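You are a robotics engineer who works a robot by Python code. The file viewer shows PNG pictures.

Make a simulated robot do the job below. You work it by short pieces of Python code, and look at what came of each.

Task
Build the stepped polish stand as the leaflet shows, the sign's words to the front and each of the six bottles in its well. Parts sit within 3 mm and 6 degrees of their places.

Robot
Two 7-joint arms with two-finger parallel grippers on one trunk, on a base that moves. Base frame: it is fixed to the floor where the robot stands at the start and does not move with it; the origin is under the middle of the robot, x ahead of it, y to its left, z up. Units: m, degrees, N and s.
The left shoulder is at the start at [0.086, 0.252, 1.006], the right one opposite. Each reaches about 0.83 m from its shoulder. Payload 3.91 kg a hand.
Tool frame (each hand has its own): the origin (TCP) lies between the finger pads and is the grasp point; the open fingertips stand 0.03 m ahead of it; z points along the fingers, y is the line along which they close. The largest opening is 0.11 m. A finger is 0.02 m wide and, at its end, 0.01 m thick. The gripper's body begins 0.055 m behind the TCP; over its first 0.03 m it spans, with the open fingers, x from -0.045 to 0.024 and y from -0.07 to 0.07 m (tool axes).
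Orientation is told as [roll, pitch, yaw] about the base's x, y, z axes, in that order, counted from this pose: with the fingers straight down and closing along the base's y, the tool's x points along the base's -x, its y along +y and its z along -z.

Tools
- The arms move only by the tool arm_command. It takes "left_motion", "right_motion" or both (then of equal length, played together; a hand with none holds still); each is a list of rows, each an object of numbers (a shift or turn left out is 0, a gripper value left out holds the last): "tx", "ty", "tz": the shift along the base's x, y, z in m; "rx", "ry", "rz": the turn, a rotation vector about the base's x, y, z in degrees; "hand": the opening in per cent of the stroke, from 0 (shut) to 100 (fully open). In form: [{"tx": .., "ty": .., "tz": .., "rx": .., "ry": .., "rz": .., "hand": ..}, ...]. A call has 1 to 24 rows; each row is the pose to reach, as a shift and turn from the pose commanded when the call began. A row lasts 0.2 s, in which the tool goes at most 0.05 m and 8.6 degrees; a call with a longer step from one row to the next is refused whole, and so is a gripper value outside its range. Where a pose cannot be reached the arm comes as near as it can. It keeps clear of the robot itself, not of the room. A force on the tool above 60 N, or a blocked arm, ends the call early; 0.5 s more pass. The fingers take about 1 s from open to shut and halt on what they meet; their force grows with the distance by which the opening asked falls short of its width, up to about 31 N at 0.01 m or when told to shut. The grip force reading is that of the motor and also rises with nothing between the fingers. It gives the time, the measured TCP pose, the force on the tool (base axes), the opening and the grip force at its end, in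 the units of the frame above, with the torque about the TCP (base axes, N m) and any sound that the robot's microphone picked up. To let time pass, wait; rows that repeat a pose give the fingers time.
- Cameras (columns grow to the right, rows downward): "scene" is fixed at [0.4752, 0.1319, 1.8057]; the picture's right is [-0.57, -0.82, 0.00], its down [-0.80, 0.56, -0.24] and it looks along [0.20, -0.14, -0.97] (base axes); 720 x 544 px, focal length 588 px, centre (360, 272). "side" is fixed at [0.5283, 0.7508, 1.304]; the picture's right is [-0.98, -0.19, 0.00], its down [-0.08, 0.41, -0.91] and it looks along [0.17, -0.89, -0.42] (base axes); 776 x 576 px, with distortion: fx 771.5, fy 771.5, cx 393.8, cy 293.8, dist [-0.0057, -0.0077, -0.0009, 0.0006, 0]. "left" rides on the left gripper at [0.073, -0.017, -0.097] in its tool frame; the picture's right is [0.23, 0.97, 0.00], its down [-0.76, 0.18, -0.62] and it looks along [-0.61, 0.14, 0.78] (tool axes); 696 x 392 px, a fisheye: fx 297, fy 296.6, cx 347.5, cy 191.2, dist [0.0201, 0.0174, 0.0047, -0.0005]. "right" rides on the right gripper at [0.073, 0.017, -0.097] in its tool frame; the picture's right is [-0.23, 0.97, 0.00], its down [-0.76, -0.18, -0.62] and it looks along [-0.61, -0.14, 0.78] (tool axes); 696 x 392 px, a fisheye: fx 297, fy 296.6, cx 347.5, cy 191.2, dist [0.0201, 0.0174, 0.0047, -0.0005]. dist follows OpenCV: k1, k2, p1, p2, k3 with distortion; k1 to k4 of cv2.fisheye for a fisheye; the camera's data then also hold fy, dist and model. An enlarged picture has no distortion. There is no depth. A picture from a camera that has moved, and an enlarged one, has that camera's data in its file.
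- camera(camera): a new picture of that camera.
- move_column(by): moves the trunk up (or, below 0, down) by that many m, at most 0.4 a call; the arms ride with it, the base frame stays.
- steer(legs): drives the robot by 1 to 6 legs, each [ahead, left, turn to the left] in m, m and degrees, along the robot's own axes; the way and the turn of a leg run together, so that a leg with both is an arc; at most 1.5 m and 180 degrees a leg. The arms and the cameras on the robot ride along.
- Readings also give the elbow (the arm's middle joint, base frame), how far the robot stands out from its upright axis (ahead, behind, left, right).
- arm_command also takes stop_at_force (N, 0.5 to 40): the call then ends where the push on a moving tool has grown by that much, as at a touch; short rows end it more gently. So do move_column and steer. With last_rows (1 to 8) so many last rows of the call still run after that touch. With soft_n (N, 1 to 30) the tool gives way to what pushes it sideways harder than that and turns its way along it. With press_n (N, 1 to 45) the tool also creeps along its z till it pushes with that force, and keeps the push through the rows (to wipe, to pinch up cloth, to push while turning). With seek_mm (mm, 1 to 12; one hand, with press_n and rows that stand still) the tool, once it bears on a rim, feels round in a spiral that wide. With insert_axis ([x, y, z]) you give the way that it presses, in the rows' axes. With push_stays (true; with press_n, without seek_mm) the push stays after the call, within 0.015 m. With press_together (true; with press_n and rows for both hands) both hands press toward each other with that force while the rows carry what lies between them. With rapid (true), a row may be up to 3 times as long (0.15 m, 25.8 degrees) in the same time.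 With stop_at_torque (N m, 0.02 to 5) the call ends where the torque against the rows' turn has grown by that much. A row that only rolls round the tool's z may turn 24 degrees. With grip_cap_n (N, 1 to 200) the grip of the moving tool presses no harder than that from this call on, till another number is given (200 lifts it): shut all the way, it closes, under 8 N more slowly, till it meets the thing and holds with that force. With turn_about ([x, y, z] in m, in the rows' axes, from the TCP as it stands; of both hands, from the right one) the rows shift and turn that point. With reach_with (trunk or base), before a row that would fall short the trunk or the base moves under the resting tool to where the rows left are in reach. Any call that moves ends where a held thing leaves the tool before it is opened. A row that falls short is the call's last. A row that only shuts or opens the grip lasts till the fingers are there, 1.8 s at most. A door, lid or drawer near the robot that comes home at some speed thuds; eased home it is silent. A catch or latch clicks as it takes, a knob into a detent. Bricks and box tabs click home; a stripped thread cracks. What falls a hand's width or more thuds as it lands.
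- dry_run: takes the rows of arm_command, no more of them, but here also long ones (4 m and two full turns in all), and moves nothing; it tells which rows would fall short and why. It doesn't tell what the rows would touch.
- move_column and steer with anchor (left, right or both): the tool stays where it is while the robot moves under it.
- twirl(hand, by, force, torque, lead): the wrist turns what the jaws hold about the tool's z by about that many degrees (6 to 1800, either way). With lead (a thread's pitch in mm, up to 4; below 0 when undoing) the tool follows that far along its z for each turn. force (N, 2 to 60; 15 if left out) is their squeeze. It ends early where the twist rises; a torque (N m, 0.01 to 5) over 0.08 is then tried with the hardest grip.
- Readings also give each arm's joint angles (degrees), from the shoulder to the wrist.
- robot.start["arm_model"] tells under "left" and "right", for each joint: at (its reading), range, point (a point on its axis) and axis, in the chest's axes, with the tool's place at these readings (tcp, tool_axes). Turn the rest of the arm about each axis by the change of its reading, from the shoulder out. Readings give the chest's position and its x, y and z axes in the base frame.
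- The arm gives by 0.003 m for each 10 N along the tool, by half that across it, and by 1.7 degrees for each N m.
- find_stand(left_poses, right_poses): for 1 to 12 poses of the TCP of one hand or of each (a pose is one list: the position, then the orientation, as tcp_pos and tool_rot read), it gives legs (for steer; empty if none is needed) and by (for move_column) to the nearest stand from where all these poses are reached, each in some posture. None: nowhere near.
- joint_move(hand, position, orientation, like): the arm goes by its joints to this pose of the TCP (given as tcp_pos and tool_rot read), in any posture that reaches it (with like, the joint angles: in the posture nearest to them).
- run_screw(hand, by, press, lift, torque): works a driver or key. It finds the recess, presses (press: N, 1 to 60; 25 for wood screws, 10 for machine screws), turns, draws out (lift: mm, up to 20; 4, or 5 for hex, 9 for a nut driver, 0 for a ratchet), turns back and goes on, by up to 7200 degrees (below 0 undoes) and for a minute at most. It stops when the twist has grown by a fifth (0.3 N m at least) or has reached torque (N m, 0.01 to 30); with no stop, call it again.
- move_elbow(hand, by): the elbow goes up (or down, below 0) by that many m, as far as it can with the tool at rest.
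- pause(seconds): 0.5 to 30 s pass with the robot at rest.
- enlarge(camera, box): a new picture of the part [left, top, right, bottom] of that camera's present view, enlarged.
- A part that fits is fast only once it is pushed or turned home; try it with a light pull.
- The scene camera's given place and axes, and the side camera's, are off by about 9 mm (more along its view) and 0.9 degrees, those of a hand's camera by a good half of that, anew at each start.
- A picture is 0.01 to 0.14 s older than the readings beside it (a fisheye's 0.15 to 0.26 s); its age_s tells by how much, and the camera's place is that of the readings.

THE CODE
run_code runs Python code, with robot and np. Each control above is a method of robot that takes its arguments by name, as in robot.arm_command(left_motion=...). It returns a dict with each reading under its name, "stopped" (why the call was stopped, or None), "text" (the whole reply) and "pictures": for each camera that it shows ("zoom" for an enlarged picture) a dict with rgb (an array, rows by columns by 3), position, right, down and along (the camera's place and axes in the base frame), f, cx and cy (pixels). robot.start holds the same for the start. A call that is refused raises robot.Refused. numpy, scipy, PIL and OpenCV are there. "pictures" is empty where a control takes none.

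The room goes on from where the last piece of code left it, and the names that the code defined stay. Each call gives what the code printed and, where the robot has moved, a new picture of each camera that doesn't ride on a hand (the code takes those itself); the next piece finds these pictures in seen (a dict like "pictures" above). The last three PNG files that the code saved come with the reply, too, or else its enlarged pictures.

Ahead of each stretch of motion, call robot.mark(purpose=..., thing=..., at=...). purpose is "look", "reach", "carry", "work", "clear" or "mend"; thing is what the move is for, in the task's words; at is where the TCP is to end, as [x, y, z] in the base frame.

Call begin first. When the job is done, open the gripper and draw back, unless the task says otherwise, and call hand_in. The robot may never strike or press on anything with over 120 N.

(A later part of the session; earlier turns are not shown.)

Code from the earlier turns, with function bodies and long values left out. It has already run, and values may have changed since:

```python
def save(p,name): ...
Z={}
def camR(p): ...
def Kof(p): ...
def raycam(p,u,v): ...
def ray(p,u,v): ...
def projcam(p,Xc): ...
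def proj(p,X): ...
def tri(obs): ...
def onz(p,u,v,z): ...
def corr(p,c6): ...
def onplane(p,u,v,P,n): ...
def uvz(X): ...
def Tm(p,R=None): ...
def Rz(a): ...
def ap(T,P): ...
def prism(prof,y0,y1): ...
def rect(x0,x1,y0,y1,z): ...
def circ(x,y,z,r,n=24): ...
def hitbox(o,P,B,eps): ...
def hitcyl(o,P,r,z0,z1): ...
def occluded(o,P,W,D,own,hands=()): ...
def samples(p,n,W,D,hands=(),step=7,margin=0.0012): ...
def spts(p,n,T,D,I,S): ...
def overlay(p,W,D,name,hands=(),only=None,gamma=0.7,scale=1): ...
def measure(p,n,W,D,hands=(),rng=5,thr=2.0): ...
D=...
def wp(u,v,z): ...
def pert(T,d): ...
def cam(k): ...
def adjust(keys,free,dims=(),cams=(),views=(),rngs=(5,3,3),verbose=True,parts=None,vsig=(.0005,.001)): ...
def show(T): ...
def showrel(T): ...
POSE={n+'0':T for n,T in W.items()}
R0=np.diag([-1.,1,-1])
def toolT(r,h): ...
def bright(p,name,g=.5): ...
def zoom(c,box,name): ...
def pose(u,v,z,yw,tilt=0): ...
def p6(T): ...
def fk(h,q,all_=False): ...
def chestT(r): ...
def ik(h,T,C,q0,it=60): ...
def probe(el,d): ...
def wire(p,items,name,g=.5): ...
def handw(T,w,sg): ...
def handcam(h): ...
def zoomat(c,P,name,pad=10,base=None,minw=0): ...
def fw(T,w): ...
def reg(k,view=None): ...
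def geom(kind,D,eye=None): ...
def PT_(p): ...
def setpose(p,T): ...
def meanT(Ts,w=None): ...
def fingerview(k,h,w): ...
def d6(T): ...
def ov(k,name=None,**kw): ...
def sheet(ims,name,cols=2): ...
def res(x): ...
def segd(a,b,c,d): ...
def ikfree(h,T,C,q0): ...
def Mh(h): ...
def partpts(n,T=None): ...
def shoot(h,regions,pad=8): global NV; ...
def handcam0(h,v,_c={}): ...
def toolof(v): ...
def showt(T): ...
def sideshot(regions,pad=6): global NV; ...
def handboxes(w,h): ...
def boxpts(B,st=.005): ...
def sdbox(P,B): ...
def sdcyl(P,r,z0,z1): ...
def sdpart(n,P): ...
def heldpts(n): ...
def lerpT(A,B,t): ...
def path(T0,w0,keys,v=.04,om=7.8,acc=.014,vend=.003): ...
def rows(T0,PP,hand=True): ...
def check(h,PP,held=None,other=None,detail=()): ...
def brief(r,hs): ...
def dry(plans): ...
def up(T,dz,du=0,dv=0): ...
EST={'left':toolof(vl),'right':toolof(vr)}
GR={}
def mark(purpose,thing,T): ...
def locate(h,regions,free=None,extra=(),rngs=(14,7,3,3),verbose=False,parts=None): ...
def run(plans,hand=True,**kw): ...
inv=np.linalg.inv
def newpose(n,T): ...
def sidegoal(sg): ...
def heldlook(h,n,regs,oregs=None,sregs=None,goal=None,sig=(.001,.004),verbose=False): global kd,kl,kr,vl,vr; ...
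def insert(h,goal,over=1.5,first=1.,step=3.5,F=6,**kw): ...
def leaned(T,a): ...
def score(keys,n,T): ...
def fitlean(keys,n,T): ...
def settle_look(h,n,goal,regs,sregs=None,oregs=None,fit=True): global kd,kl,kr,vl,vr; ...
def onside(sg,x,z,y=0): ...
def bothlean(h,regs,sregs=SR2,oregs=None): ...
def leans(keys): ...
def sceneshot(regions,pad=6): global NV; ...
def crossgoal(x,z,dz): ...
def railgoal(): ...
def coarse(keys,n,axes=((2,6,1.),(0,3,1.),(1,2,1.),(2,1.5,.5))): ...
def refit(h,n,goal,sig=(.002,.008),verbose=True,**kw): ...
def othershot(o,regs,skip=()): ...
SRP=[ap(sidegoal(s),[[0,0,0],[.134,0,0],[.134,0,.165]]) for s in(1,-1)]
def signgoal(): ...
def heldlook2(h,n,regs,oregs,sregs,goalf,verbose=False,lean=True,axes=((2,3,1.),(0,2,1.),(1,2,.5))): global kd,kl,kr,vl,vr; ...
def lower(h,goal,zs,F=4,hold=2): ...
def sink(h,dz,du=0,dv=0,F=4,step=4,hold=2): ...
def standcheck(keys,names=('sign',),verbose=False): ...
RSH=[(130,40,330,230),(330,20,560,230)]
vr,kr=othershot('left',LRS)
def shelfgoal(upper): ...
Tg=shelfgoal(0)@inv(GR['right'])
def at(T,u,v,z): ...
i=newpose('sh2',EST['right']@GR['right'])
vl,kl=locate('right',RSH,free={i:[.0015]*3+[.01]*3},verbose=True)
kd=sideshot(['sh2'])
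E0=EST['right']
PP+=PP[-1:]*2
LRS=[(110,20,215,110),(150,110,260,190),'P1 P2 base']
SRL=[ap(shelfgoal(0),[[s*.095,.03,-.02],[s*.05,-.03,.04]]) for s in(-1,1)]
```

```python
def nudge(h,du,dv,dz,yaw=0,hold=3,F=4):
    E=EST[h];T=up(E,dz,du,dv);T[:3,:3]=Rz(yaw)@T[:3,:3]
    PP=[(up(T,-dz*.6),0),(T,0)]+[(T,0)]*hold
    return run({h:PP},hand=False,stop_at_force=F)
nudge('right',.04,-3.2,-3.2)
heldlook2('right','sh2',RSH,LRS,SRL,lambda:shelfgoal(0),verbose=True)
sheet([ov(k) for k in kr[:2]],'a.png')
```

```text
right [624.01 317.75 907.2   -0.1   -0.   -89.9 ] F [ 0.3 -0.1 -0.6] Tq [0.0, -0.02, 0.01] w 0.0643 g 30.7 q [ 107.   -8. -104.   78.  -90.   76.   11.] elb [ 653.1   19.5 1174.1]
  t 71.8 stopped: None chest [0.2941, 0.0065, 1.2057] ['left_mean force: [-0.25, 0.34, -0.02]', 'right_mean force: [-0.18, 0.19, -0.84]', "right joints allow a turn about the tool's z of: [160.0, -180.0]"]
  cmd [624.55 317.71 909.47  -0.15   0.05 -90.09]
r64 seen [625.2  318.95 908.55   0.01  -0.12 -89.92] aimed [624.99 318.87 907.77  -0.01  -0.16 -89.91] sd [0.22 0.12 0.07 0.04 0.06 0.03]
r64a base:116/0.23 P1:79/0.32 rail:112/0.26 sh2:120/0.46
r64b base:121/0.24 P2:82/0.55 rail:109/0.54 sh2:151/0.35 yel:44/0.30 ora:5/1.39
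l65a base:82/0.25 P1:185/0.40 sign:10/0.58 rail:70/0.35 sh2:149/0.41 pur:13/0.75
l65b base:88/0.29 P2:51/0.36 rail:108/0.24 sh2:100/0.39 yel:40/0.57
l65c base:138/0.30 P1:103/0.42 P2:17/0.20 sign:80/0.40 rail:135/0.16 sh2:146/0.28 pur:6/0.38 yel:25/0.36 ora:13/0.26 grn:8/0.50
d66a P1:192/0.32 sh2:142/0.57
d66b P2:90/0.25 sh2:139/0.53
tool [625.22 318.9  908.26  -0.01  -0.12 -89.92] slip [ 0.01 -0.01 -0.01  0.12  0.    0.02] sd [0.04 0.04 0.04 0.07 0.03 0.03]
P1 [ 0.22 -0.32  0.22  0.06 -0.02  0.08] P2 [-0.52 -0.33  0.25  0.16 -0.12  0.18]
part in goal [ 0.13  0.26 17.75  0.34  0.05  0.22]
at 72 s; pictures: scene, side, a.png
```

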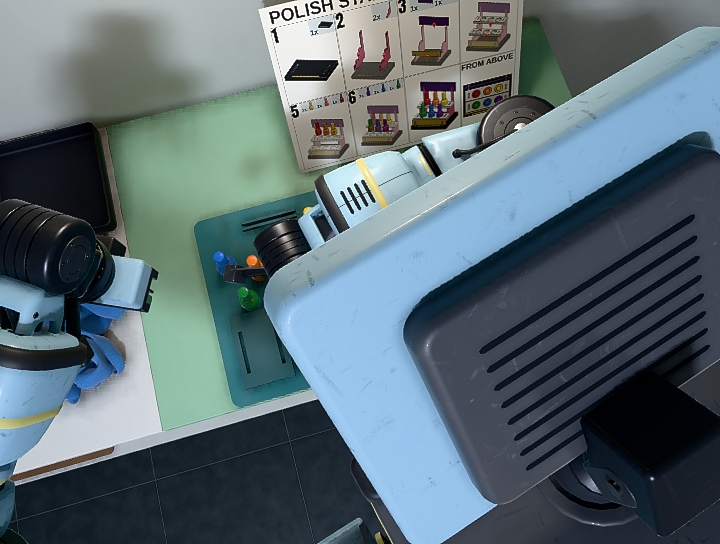

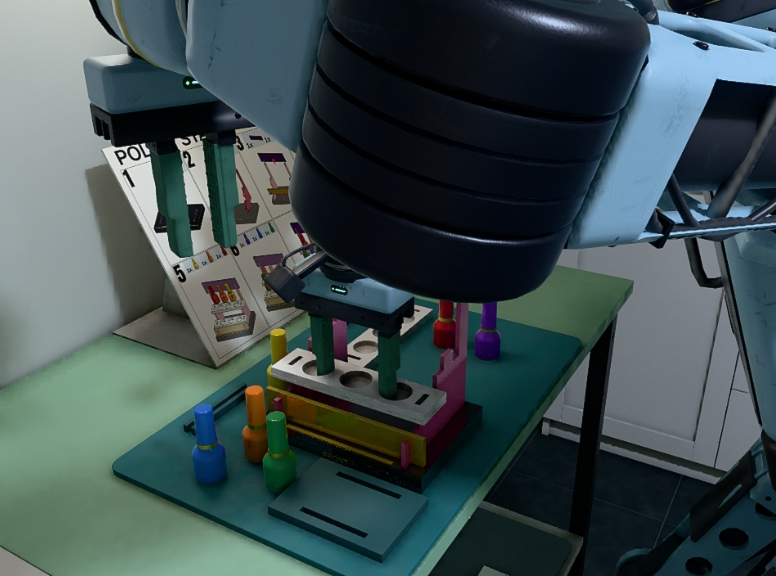

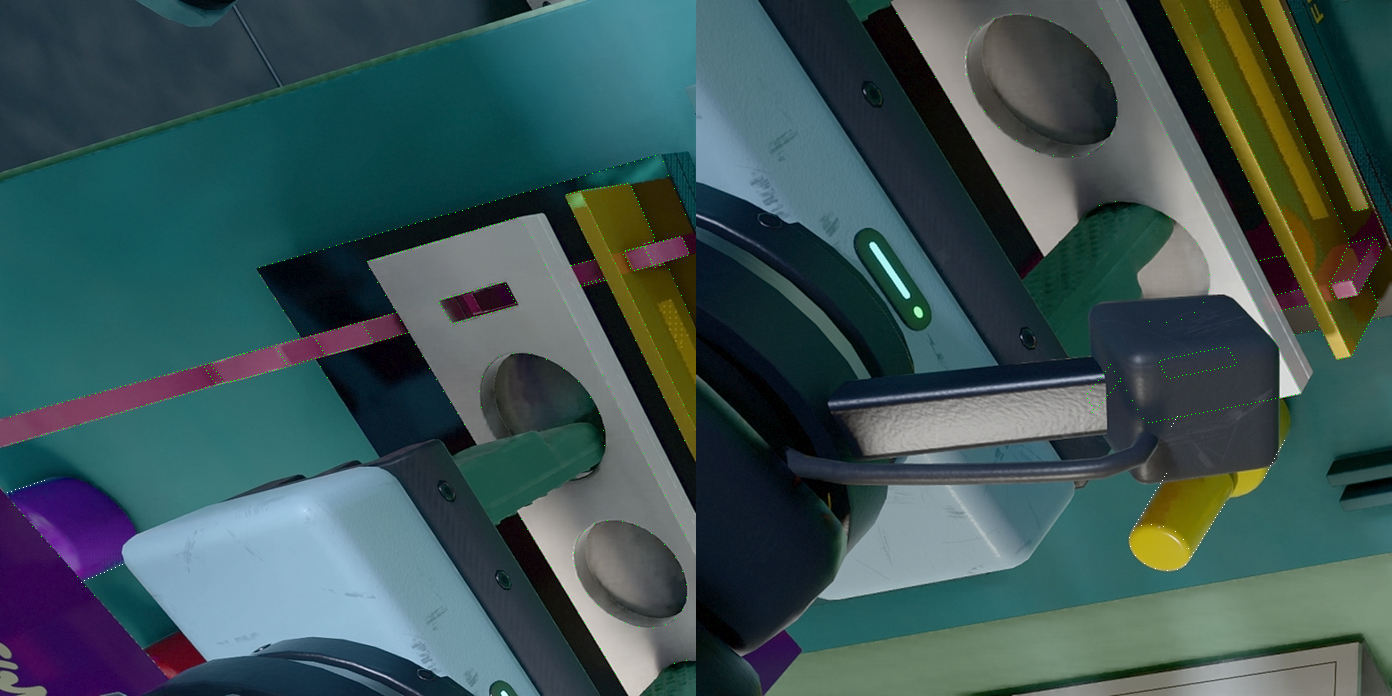

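```python
Tb=EST['right'].copy();kb=sideshot([ap(Tb,[[.1,.04,-.125],[0,-.05,-.05],[.024,.05,-.05]])]);kbl=kr[1]
r=sink('right',17.6,-.1,-.2)
heldlook2('right','sh2',RSH,LRS,SRL,lambda:shelfgoal(0))
sheet([ov(k) for k in kd],'a.png')
wire(cam(kb[0]),[(Tb,b*1e3,(255,0,0)) for b in handboxes(.064,'right')[[6,10,11]]],'b.png',.45)
wire(cam(kbl),[(Tb,b*1e3,(255,0,0)) for b in handboxes(.064,'right')[[6,10,11]]],'c.png',.45)
```

```text
right [622.33 318.   890.5    0.     0.   -89.9 ] F [ 0.7 -0.6 -1. ] Tq [0.01, -0.01, -0.02] w 0.0643 g 31.3 q [ 105.   -8. -106.   77.  -91.   74.   11.] elb [ 649.8   22.4 1166.3]
  t 73.8 stopped: None chest [0.2941, 0.0065, 1.2057] ['left_mean force: [-0.18, -0.05, -0.24]', 'right_mean force: [0.03, -0.24, -0.86]', "right joints allow a turn about the tool's z of: [160.0, -180.0]"]
  cmd [624.45 317.51 891.87  -0.15   0.05 -90.09]
r68 seen [625.15 318.64 891.    -0.23  -0.06 -89.97] aimed [625.12 318.7  890.66  -0.01  -0.12 -89.92] sd [0.18 0.1  0.05 0.04 0.05 0.03]
tool [624.96 318.61 890.88  -0.18  -0.03 -89.96] slip [-0.13  0.21  0.06 -0.47 -0.1  -0.18] sd [0.04 0.04 0.04 0.07 0.03 0.03]
P1 [ 0.06 -0.24  0.28  0.3  -0.04  0.09] P2 [-0.55 -0.32  0.2   0.47 -0.1   0.21]
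part in goal [-0.19  0.13  0.43 -0.03  0.13  0.06]
at 74 s; pictures: scene, side, a.png, b.png, c.png
```

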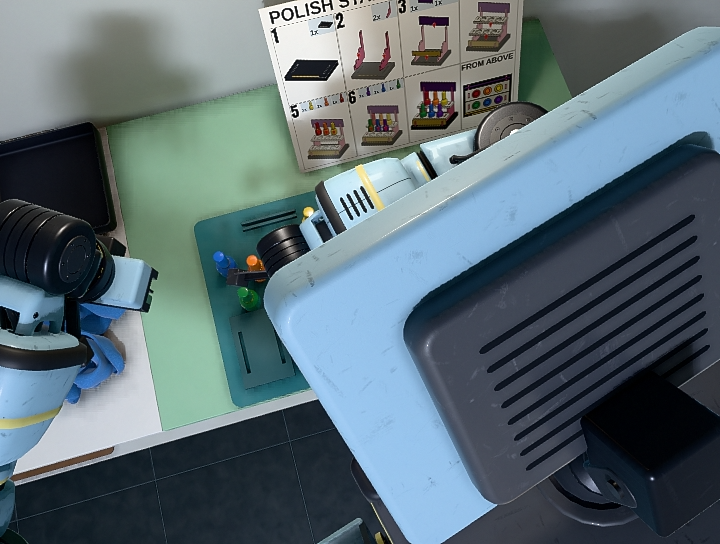

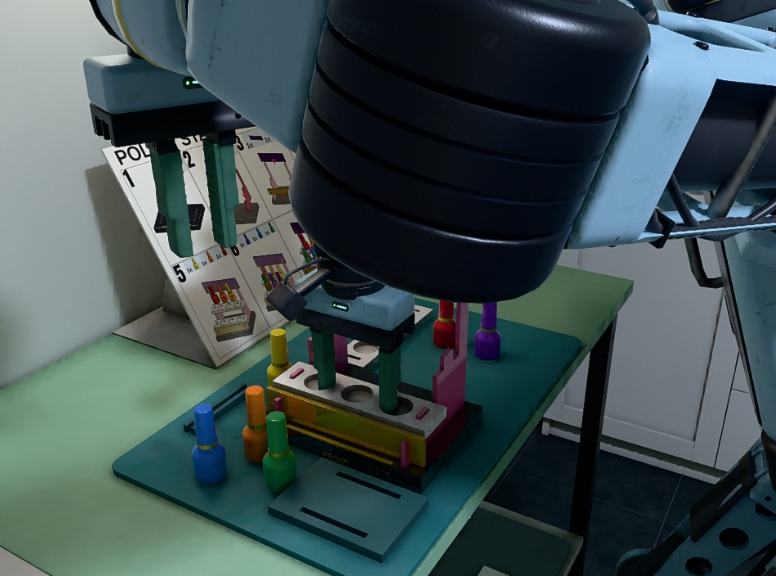

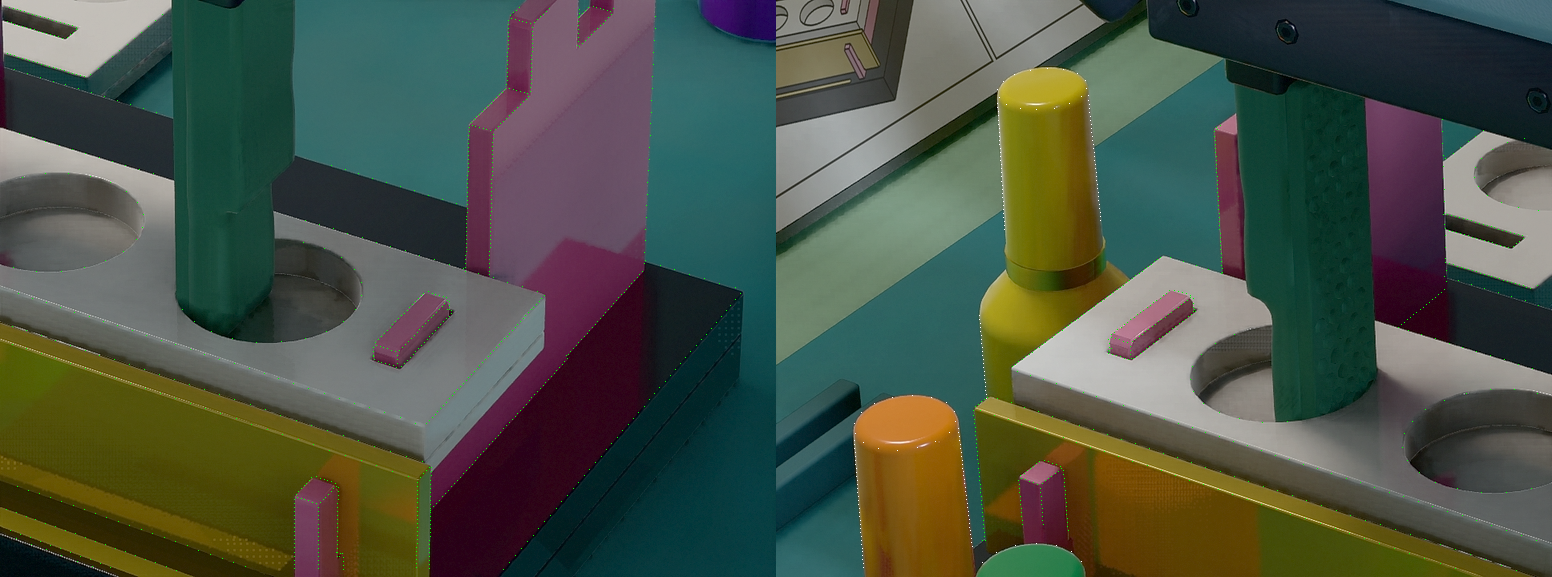

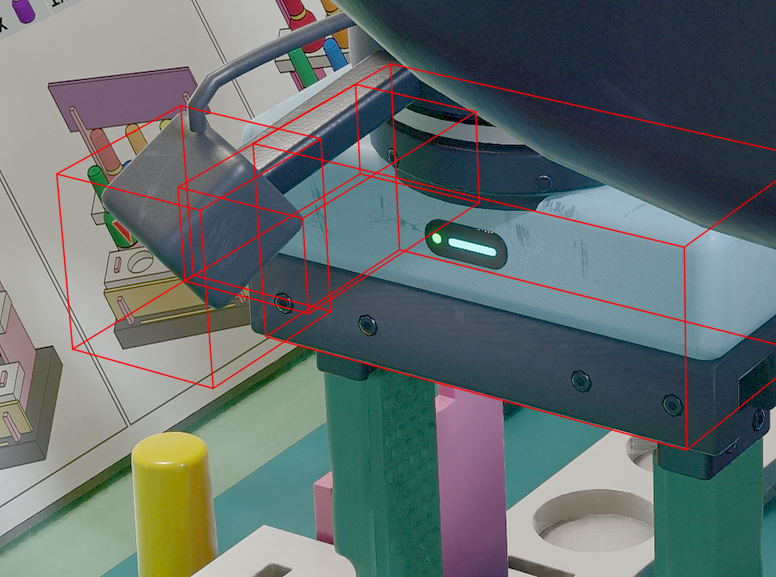

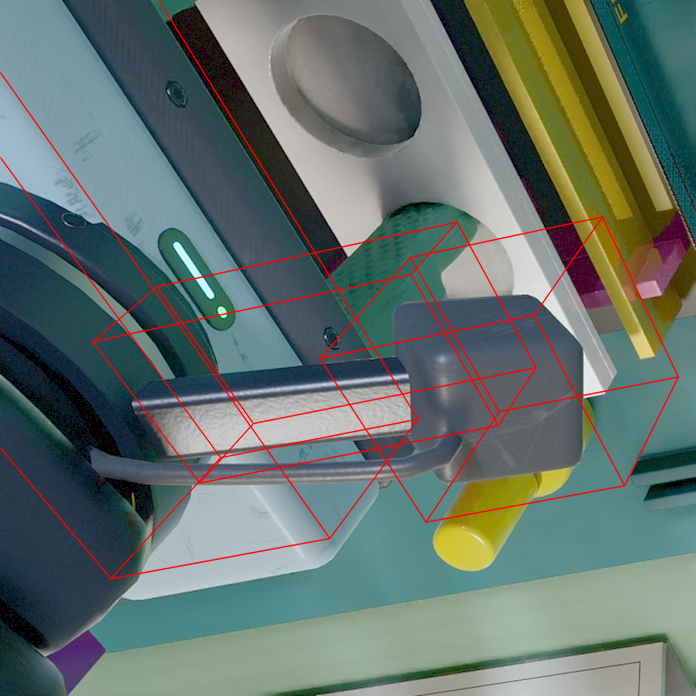

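```python
E0=EST['right']
mark('clear','lower shelf',up(E0,100))
run({'right':[(E0,.062),(E0,.067),(E0,.082)]})
LST=[(62,70,135,125),(110,20,215,110),'P1 P2 base']
vr,kr=othershot('left',LST,('sh2','sign','P1','P2'));kd=sideshot(SRL+['sh1 red']);standcheck(kr+kd,('sign','sh2'))
G=POSE['sh10']@Tm([0,0,.024],Rz(-90)@R0);print(showt(G))
PP=path(E0,.082,[(up(E0,60,0,4),None,.03),(at(lerpT(E0,G,.2),630,322,1085),None,.045),(at(lerpT(E0,G,.7),706,125,1085),None,.06),(up(G,90),.0837,.05),(up(G,10),.0837,0)],vend=.002);PP+=PP[-1:]
check('right',PP,detail=['hand-sign','hand-red','hand-sh2']);dry({'right':PP[-24:]})
ov(kd[2],'a.png')
```

```text
right [622.55 317.97 890.4    0.     0.   -89.9 ] F [ 0.7 -0.3 -0.6] Tq [-0.04, -0.04, -0.02] w 0.0819 g 0.1 q [ 105.   -8. -106.   77.  -91.   74.   11.] elb [ 649.8   22.4 1166.3]
  t 74.7 stopped: None chest [0.294, 0.0065, 1.2057] ['left_mean force: [-0.14, -0.08, -0.05]', 'right_mean force: [-0.07, 0.28, -0.15]', "right joints allow a turn about the tool's z of: [160.0, -180.0]"]
  cmd [624.45 317.51 891.87  -0.15   0.05 -90.09]
P1 [ 0.4  -0.23  0.1  -0.05  0.05  0.08] P2 [-0.56 -0.38  0.15  0.15 -0.1   0.21]
  sign in base [ -0.31 -56.51 138.23  -0.29  -0.07   0.68]
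  sh2 in base [-0.43 28.73 39.49 -0.33 -0.06  0.35]
[716.09 107.64 841.83  -0.     0.    -0.15]
right 21 rows; ik -0.0@21.0 hand-sh2 4.2@1.0 hand-sh1 5.9@21.0 hand-mat 14.8@20.0 hand-rail 15.2@0.5 arm-sign 18.3@1.0 hand-P1 23.0@1.0 hand-P2 23.2@0.5 hand-sign 28.7@0.5 | q [  99.   28. -103.   99. -103.   74.  -91.]
hand-sign [29, 31, 38, 40, 41, 42, 42, 49, 61, 67, 63, 61, 51, 47, 39, 38, 38, 39, 38, 38, 37, 42, 44, 49, 51, 55, 55, 56, 57, 59, 61, 63, 63, 64, 63, 63, 62, 62, 62, 62, 62, 62]
hand-sh2 [4, 4, 10, 20, 36, 53, 73, 92, 112, 131, 150, 169, 178, 187, 187, 188, 189, 190, 193, 196, 200, 204, 203, 203, 195, 189, 176, 165, 154, 146, 140, 136, 132, 130, 129, 129, 129, 128, 128, 128, 128, 128]
hand-red [197, 198, 202, 206, 215, 224, 234, 239, 244, 250, 255, 260, 253, 247, 233, 220, 208, 197, 188, 181, 175, 172, 164, 156, 143, 130, 113, 97, 82, 69, 60, 55, 55, 53, 50, 50, 49, 47, 47, 46, 46, 46]
dry: every row is in reach
at 75 s; pictures: scene, side, a.png
```

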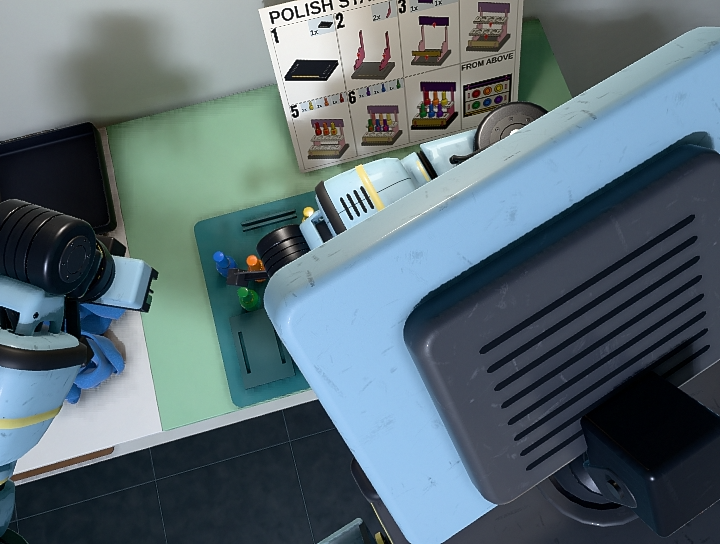

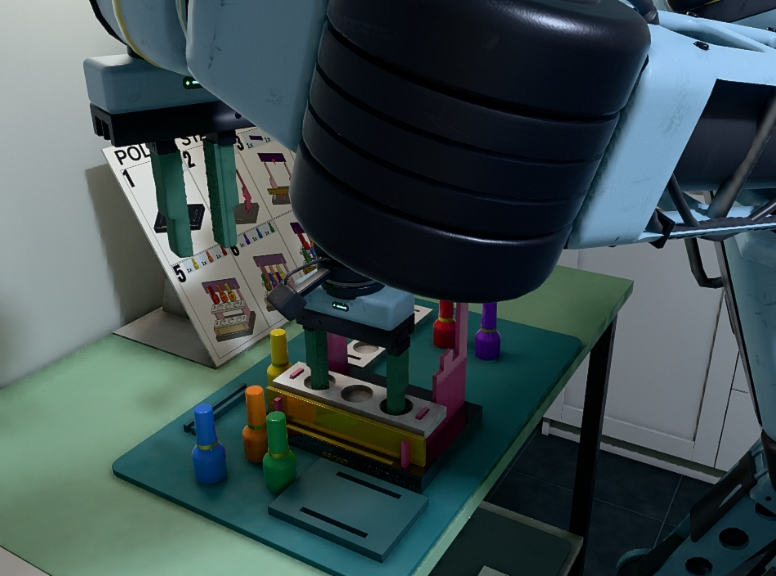

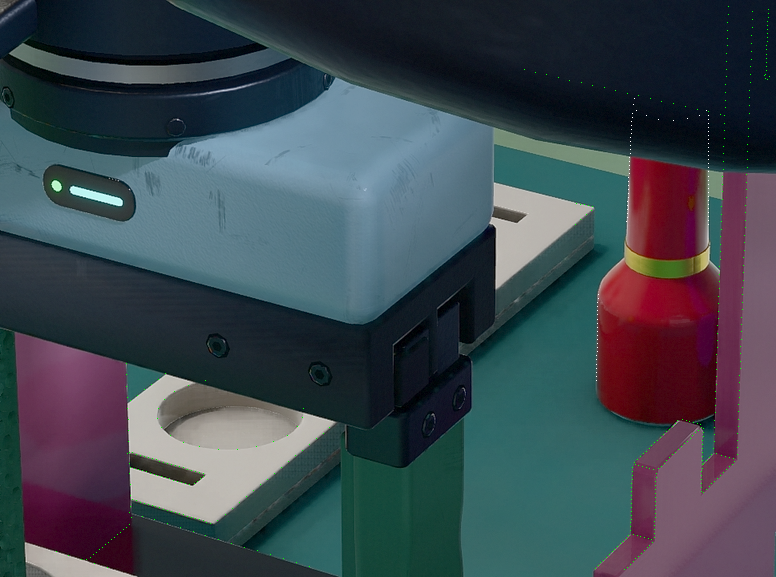

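```python
mark('reach','upper shelf',G)
run({'right':PP})
vl,kl=locate('right',RSH,verbose=True)
print('tool in grasp',showrel(inv(G)@EST['right']))
sheet([ov(k) for k in kl],'a.png')
```

```text
right [712.47 106.29 852.7    0.     0.1   -0.3 ] F [-0.  -0.2  0.1] Tq [-0.03, 0.0, 0.02] w 0.0819 g 0.0 q [  98.   29. -102.  100. -104.   75.  -91.] elb [ 679.1 -189.5 1127.8]
  t 79.1 stopped: None chest [0.2941, 0.0065, 1.2054] ["right joints allow a turn about the tool's z of: [270.0, -80.0]"]
  cmd [715.58 106.55 852.82   0.03   0.07  -0.28]
r73a sh1:96/0.19 red:38/0.45
r73b base:6/0.45 P2:5/0.31 sh1:140/0.15
r73 seen [714.1  106.53 853.94   0.03   0.14  -0.25] aimed [716.09 107.64 851.83  -0.     0.    -0.15] sd [0.19 0.11 0.05 0.04 0.06 0.03]
tool in grasp [  1.99  -1.12 -12.11  -0.03   0.14   0.1 ]
at 79 s; pictures: scene, side, a.png
```

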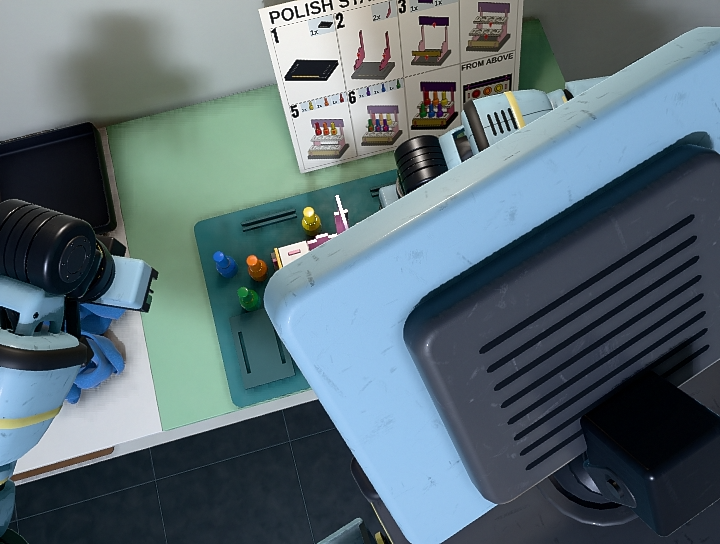

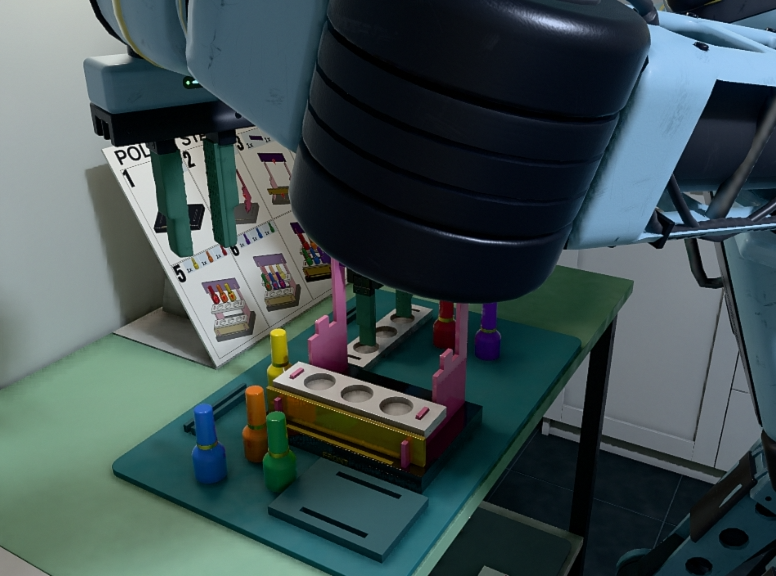

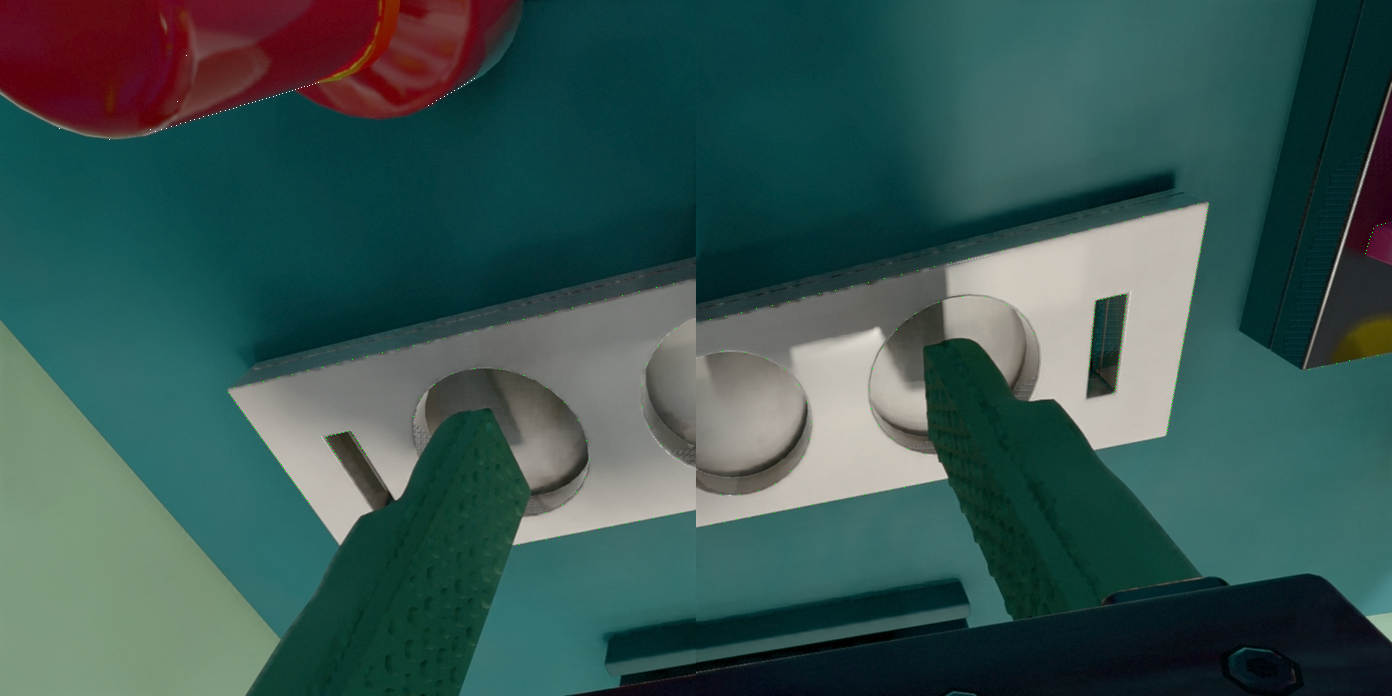

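```python
r=sink('right',11.6,1.6,1.1,hold=0)
run({'right':[(EST['right'],.05)]})
i=newpose('sh1',POSE['sh10'])
vl,kl=locate('right',RSH,free={i:[.0005,.0005,.0002,.003,.002,.005]},verbose=True)
GR['right']=inv(EST['right'])@POSE[i];print('tool in part',showrel(inv(POSE[i])@EST['right']@Tm([0,0,0],R0@Rz(90))),'moved',showrel(inv(POSE['sh10'])@POSE[i]))
vr,kr=othershot('left',LST,('sh1','sh2','sign','P1','P2'));kd=sideshot(SRL);standcheck(kr+kd,('sign','sh2'))
def upgoal(): return shelfgoal(1)@Tm([0,0,0],Rz(180))
E0=EST['right'];Tg=upgoal()@inv(GR['right']);print(showt(Tg))
PP=path(E0,0,[(up(E0,112,0,-6),None,.04),(at(lerpT(E0,Tg,.65),655,135,1086),None,.06),(at(Tg,625,292,1086),None,.035),(up(Tg,70,0,20),None,.02),(up(Tg,22,0,3.5),None,0)],v=.036,acc=.011,vend=.002);PP+=PP[-1:]*2
check('right',PP,'sh1',detail=['held-sign','hand-sign','held-P2','held-red']);dry({'right':PP[-23:]+[(Tg,0)]})
check('right',[(Tg,0)],'sh1')
```

```text
right [715.21 106.64 841.9    0.     0.1   -0.3 ] F [-0.5  0.   0.6] Tq [0.0, 0.0, -0.03] w 0.0819 g 0.1 q [  97.   28. -102.   98. -104.   74.  -91.] elb [ 679.1 -186.6 1123. ]
  t 81.0 stopped: stopped in row 5 (right hand): the force on the tool changed by as much as was asked; the commanded pose now lies on the row's line, as far along as the tool got chest [0.2941, 0.0065, 1.2053] ["right joints allow a turn about the tool's z of: [290.0, -80.0]", "stopped in row 5 (right hand): the force on the tool changed by as much as was asked; the commanded pose now lies on the row's line, as far along as the tool got"]
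  cmd [717.18 107.65 841.22   0.03   0.07  -0.28]
  right [715.21 106.64 842.     0.     0.1   -0.3 ] F [-0.5  0.1 -0.2] Tq [0.01, 0.01, -0.05] w 0.0647 g 31.2 q [  97.   28. -102.   98. -104.   74.  -91.] elb [ 679.1 -186.6 1123. ]
  t 81.5 stopped: None chest [0.2942, 0.0065, 1.2054] ['left_mean force: [-0.04, -0.1, -0.31]', 'right_mean force: [-0.01, 0.42, 0.43]', "right joints allow a turn about the tool's z of: [290.0, -80.0]"]
  cmd [717.18 107.65 841.9    0.03   0.07  -0.28]
r74a sh1:116/0.17 red:47/0.42
r74b sh1:150/0.20
r74 seen [716.31 107.21 841.83   0.05   0.1   -0.16] aimed [715.7  107.63 841.9    0.03   0.14  -0.25] sd [0.25 0.18 0.17 0.07 0.09 0.1 ]
tool in part [ 0.14  0.64 23.94 -0.01 -0.09  0.18] moved [-0.59 -0.81  0.06  0.11  0.04 -0.19]
P1 [ 0.35 -0.21  0.09 -0.05  0.03  0.1 ] P2 [-0.46 -0.37  0.06  0.02 -0.07  0.17]
  sign in base [ -0.36 -56.36 138.42  -0.15  -0.07   0.62]
  sh2 in base [-0.45 28.77 39.63 -0.01  0.03  0.36]
[624.82 266.28 932.34   0.09  -0.01  90.3 ]
right 24 rows; ik -0.0@24.0 held-mat 2.1@0.5 held-P2 4.9@22.0 held-P1 5.0@24.0 hand-mat 7.7@0.5 hand-sign 10.6@22.0 held-sign 17.4@10.5 held-base 18.5@0.5 hand-P1 28.9@22.0 hand-P2 28.9@22.0 | q [ 110.    2. -100.   92.  -90.   80. -165.]
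hand-sign [63, 63, 64, 64, 65, 67, 74, 78, 76, 74, 71, 70, 68, 67, 67, 66, 65, 64, 64, 64, 61, 60, 57, 54, 49, 46, 40, 39, 39, 39, 38, 47, 42, 44, 42, 40, 35, 30, 22, 15, 13, 11, 11, 11, 11, 11, 11, 11]
held-P2 [24, 23, 23, 24, 25, 25, 26, 27, 26, 25, 22, 18, 17, 21, 29, 37, 45, 53, 60, 66, 71, 75, 75, 76, 71, 68, 61, 58, 58, 58, 55, 53, 40, 31, 23, 22, 18, 15, 12, 9, 7, 6, 5, 5, 5, 5, 5, 5]
held-sign [148, 145, 137, 129, 116, 103, 87, 72, 57, 43, 33, 27, 24, 22, 21, 20, 19, 19, 18, 18, 17, 20, 22, 26, 29, 32, 33, 33, 33, 33, 30, 32, 27, 31, 29, 28, 25, 22, 23, 28, 31, 35, 36, 37, 37, 37, 37, 37]
held-red [36, 36, 36, 36, 36, 38, 42, 42, 46, 56, 63, 72, 79, 86, 94, 101, 109, 118, 125, 133, 141, 148, 155, 162, 168, 175, 183, 191, 201, 212, 221, 232, 224, 218, 207, 198, 189, 181, 175, 169, 166, 163, 163, 162, 162, 162, 162, 162]
dry: every row is in reach
right 1 rows; hand-sign -2.1@0.5 held-P1 -1.9@1.0 held-P2 -1.9@1.0 ik -0.0@1.0 hand-P2 1.8@0.5 held-base 24.6@0.5 held-sh2 24.6@0.5 hand-P1 24.7@1.0 hand-base 30.2@0.5 held-yel 33.5@1.0 | q [ 107.    2. -100.   92.  -93.   80. -165.]
at 82 s; pictures: scene, side, 437_zoom.png, 438_zoom.png, 439_zoom.png
```

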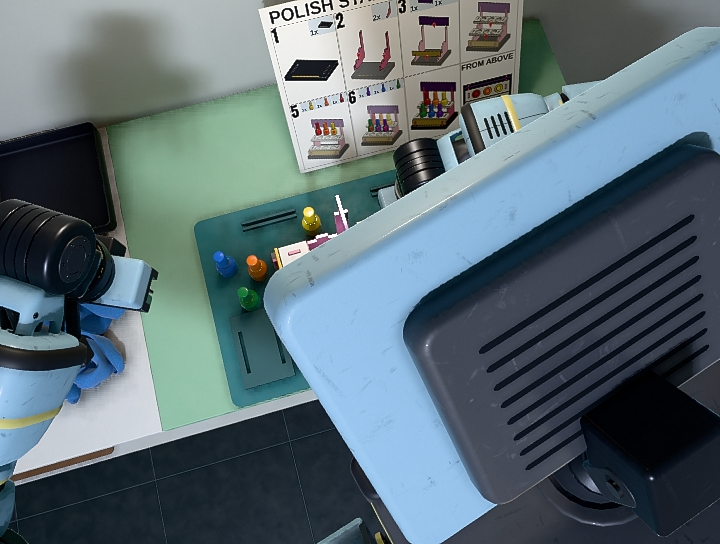

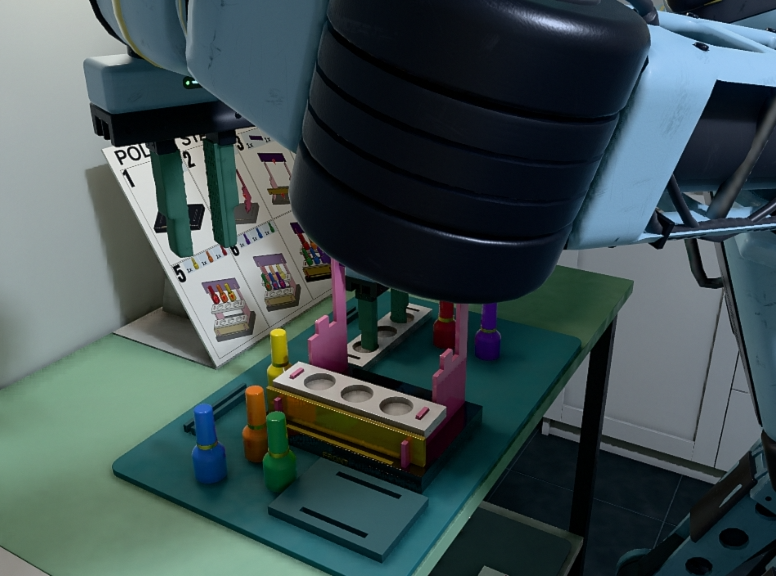

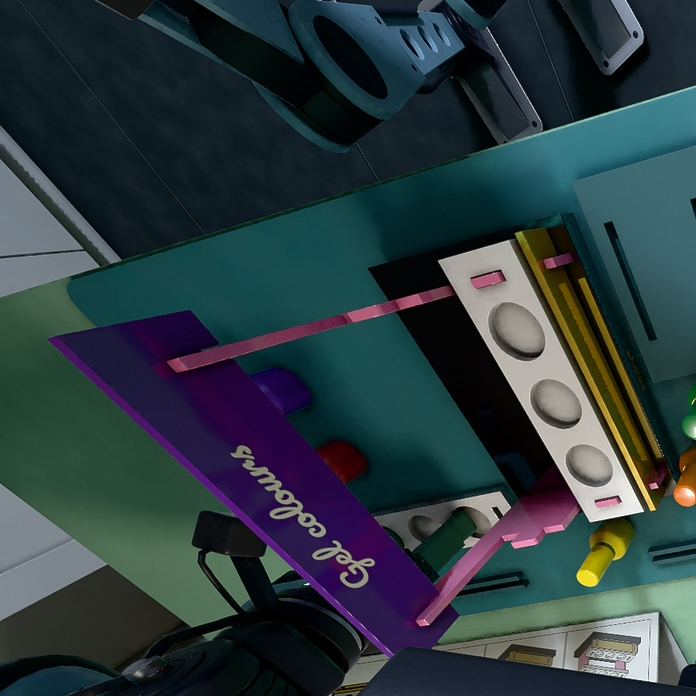

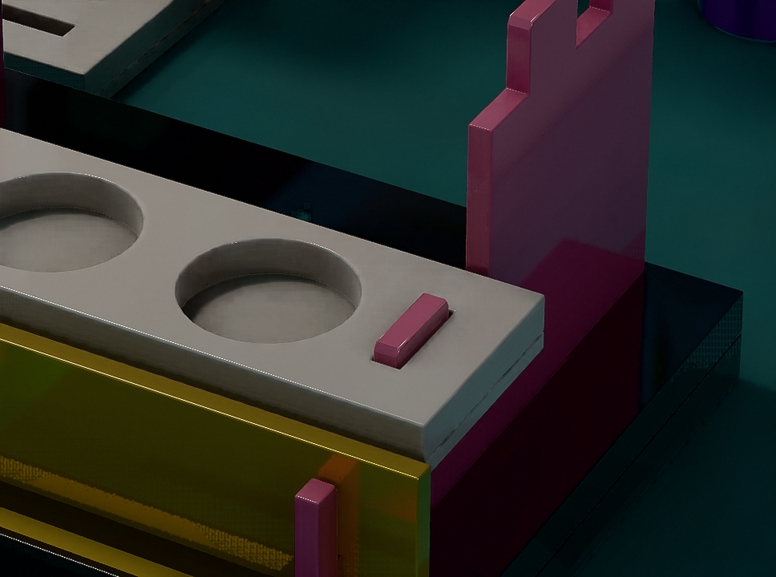

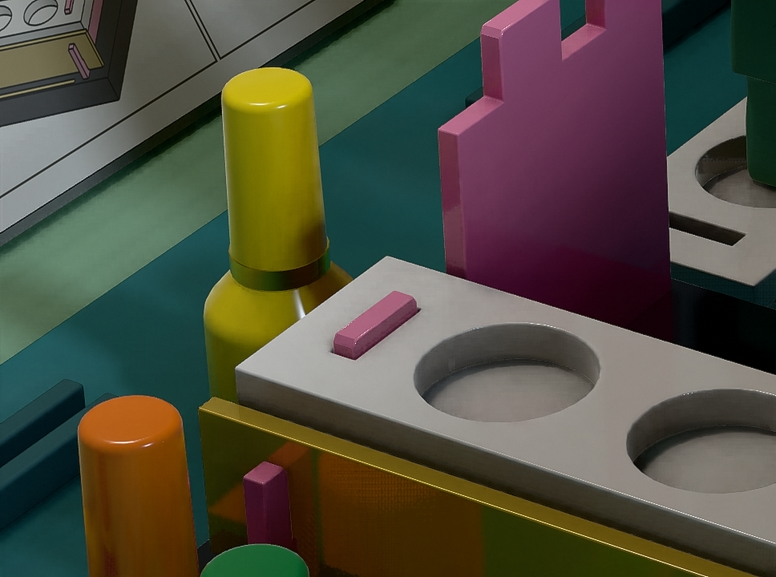

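```python
PP=path(E0,0,[(up(E0,30),None,.018),(up(E0,112,4,-18),None,.04),(at(lerpT(E0,Tg,.65),655,125,1086),None,.06),(at(Tg,625,296,1086),None,.035),(up(Tg,70,0,20),None,.02),(up(Tg,22,0,3.5),None,0)],v=.037,om=8.2,acc=.011,vend=.002);PP+=PP[-1:]*min(2,24-len(PP))
check('right',PP,'sh1');dry({'right':PP})
mark('carry','upper shelf',Tg)
run({'right':PP},hand=False)
SRU=[ap(shelfgoal(1),[[s*.095,.03,-.02],[s*.05,-.03,.04]]) for s in(-1,1)]
LRU=[(85,35,180,115),(120,120,220,200),'P1 P2 base']
RSU=[(90,20,330,230),(330,20,600,230)]
heldlook2('right','sh1',RSU,LRU,SRU,upgoal,verbose=True)
sheet([ov(k) for k in kl],'a.png');sheet([ov(k) for k in kd],'b.png');sheet([ov(k) for k in kr[::2]],'c.png')
```

```text
right 24 rows; ik -0.0@24.0 held-mat 2.1@0.5 held-P2 4.9@22.0 held-P1 5.0@24.0 hand-mat 7.7@0.5 hand-sign 10.6@22.0 held-base 18.4@1.0 held-sign 22.1@19.0 hand-P1 28.9@22.0 hand-P2 28.9@22.0 | q [ 110.    2. -100.   92.  -90.   80. -165.]
dry: every row is in reach
  right [626.86 269.16 955.1    0.1    0.    90.2 ] F [-0.3  0.3 -0.2] Tq [-0.04, 0.01, -0.01] w 0.0645 g 30.8 q [ 106.    2.  -95.   92.  -94.   85. -166.] elb [ 673.1  -32.8 1178.1]
  t 86.4 stopped: None chest [0.2922, 0.0055, 1.2055] ['left_mean force: [-0.06, -0.01, 0.05]', 'right_mean force: [0.08, 0.29, -0.94]', "right joints allow a turn about the tool's z of: [340.0, 0.0]"]
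  cmd [625.69 270.22 954.4    0.08  -0.03  90.18]
r77 seen [626.41 269.52 956.07  -0.03   0.05  90.1 ] aimed [624.82 269.78 954.34   0.09  -0.01  90.3 ] sd [0.19 0.04 0.06 0.02 0.05 0.02]
r77a base:38/0.58 P2:203/0.30 sign:80/0.44 ora:17/0.63
r77b base:32/0.12 P1:185/0.28 sign:64/0.60 grn:6/1.14
l78a base:50/0.19 P1:155/0.27 sign:48/0.64 sh1:151/0.58 sh2:56/0.35 pur:6/0.97
l78b base:9/0.73 P2:79/0.28 sh1:154/0.27 sh2:61/0.16 yel:19/0.50
l78c base:135/0.37 P1:84/0.35 P2:45/0.28 sign:56/0.55 rail:135/0.12 sh1:176/0.16 sh2:188/0.19 yel:26/0.37 ora:13/0.32 grn:8/0.50
d79a P1:180/0.41 sh1:134/0.59
d79b P2:92/0.34 sh1:139/0.33
tool [626.53 269.96 955.79  -0.04   0.11  90.24] slip [-0.53  0.7  -0.37 -0.26 -0.18  0.27] sd [0.05 0.09 0.06 0.07 0.03 0.05]
P1 [ 0.09 -0.43  0.17 -0.03 -0.04  0.12] P2 [-0.72 -0.61  0.37  0.15 -0.19  0.25]
part in goal [-2.56 -2.51 22.75 -0.15 -0.05  0.18]
at 86 s; pictures: scene, side, a.png, b.png, c.png
```

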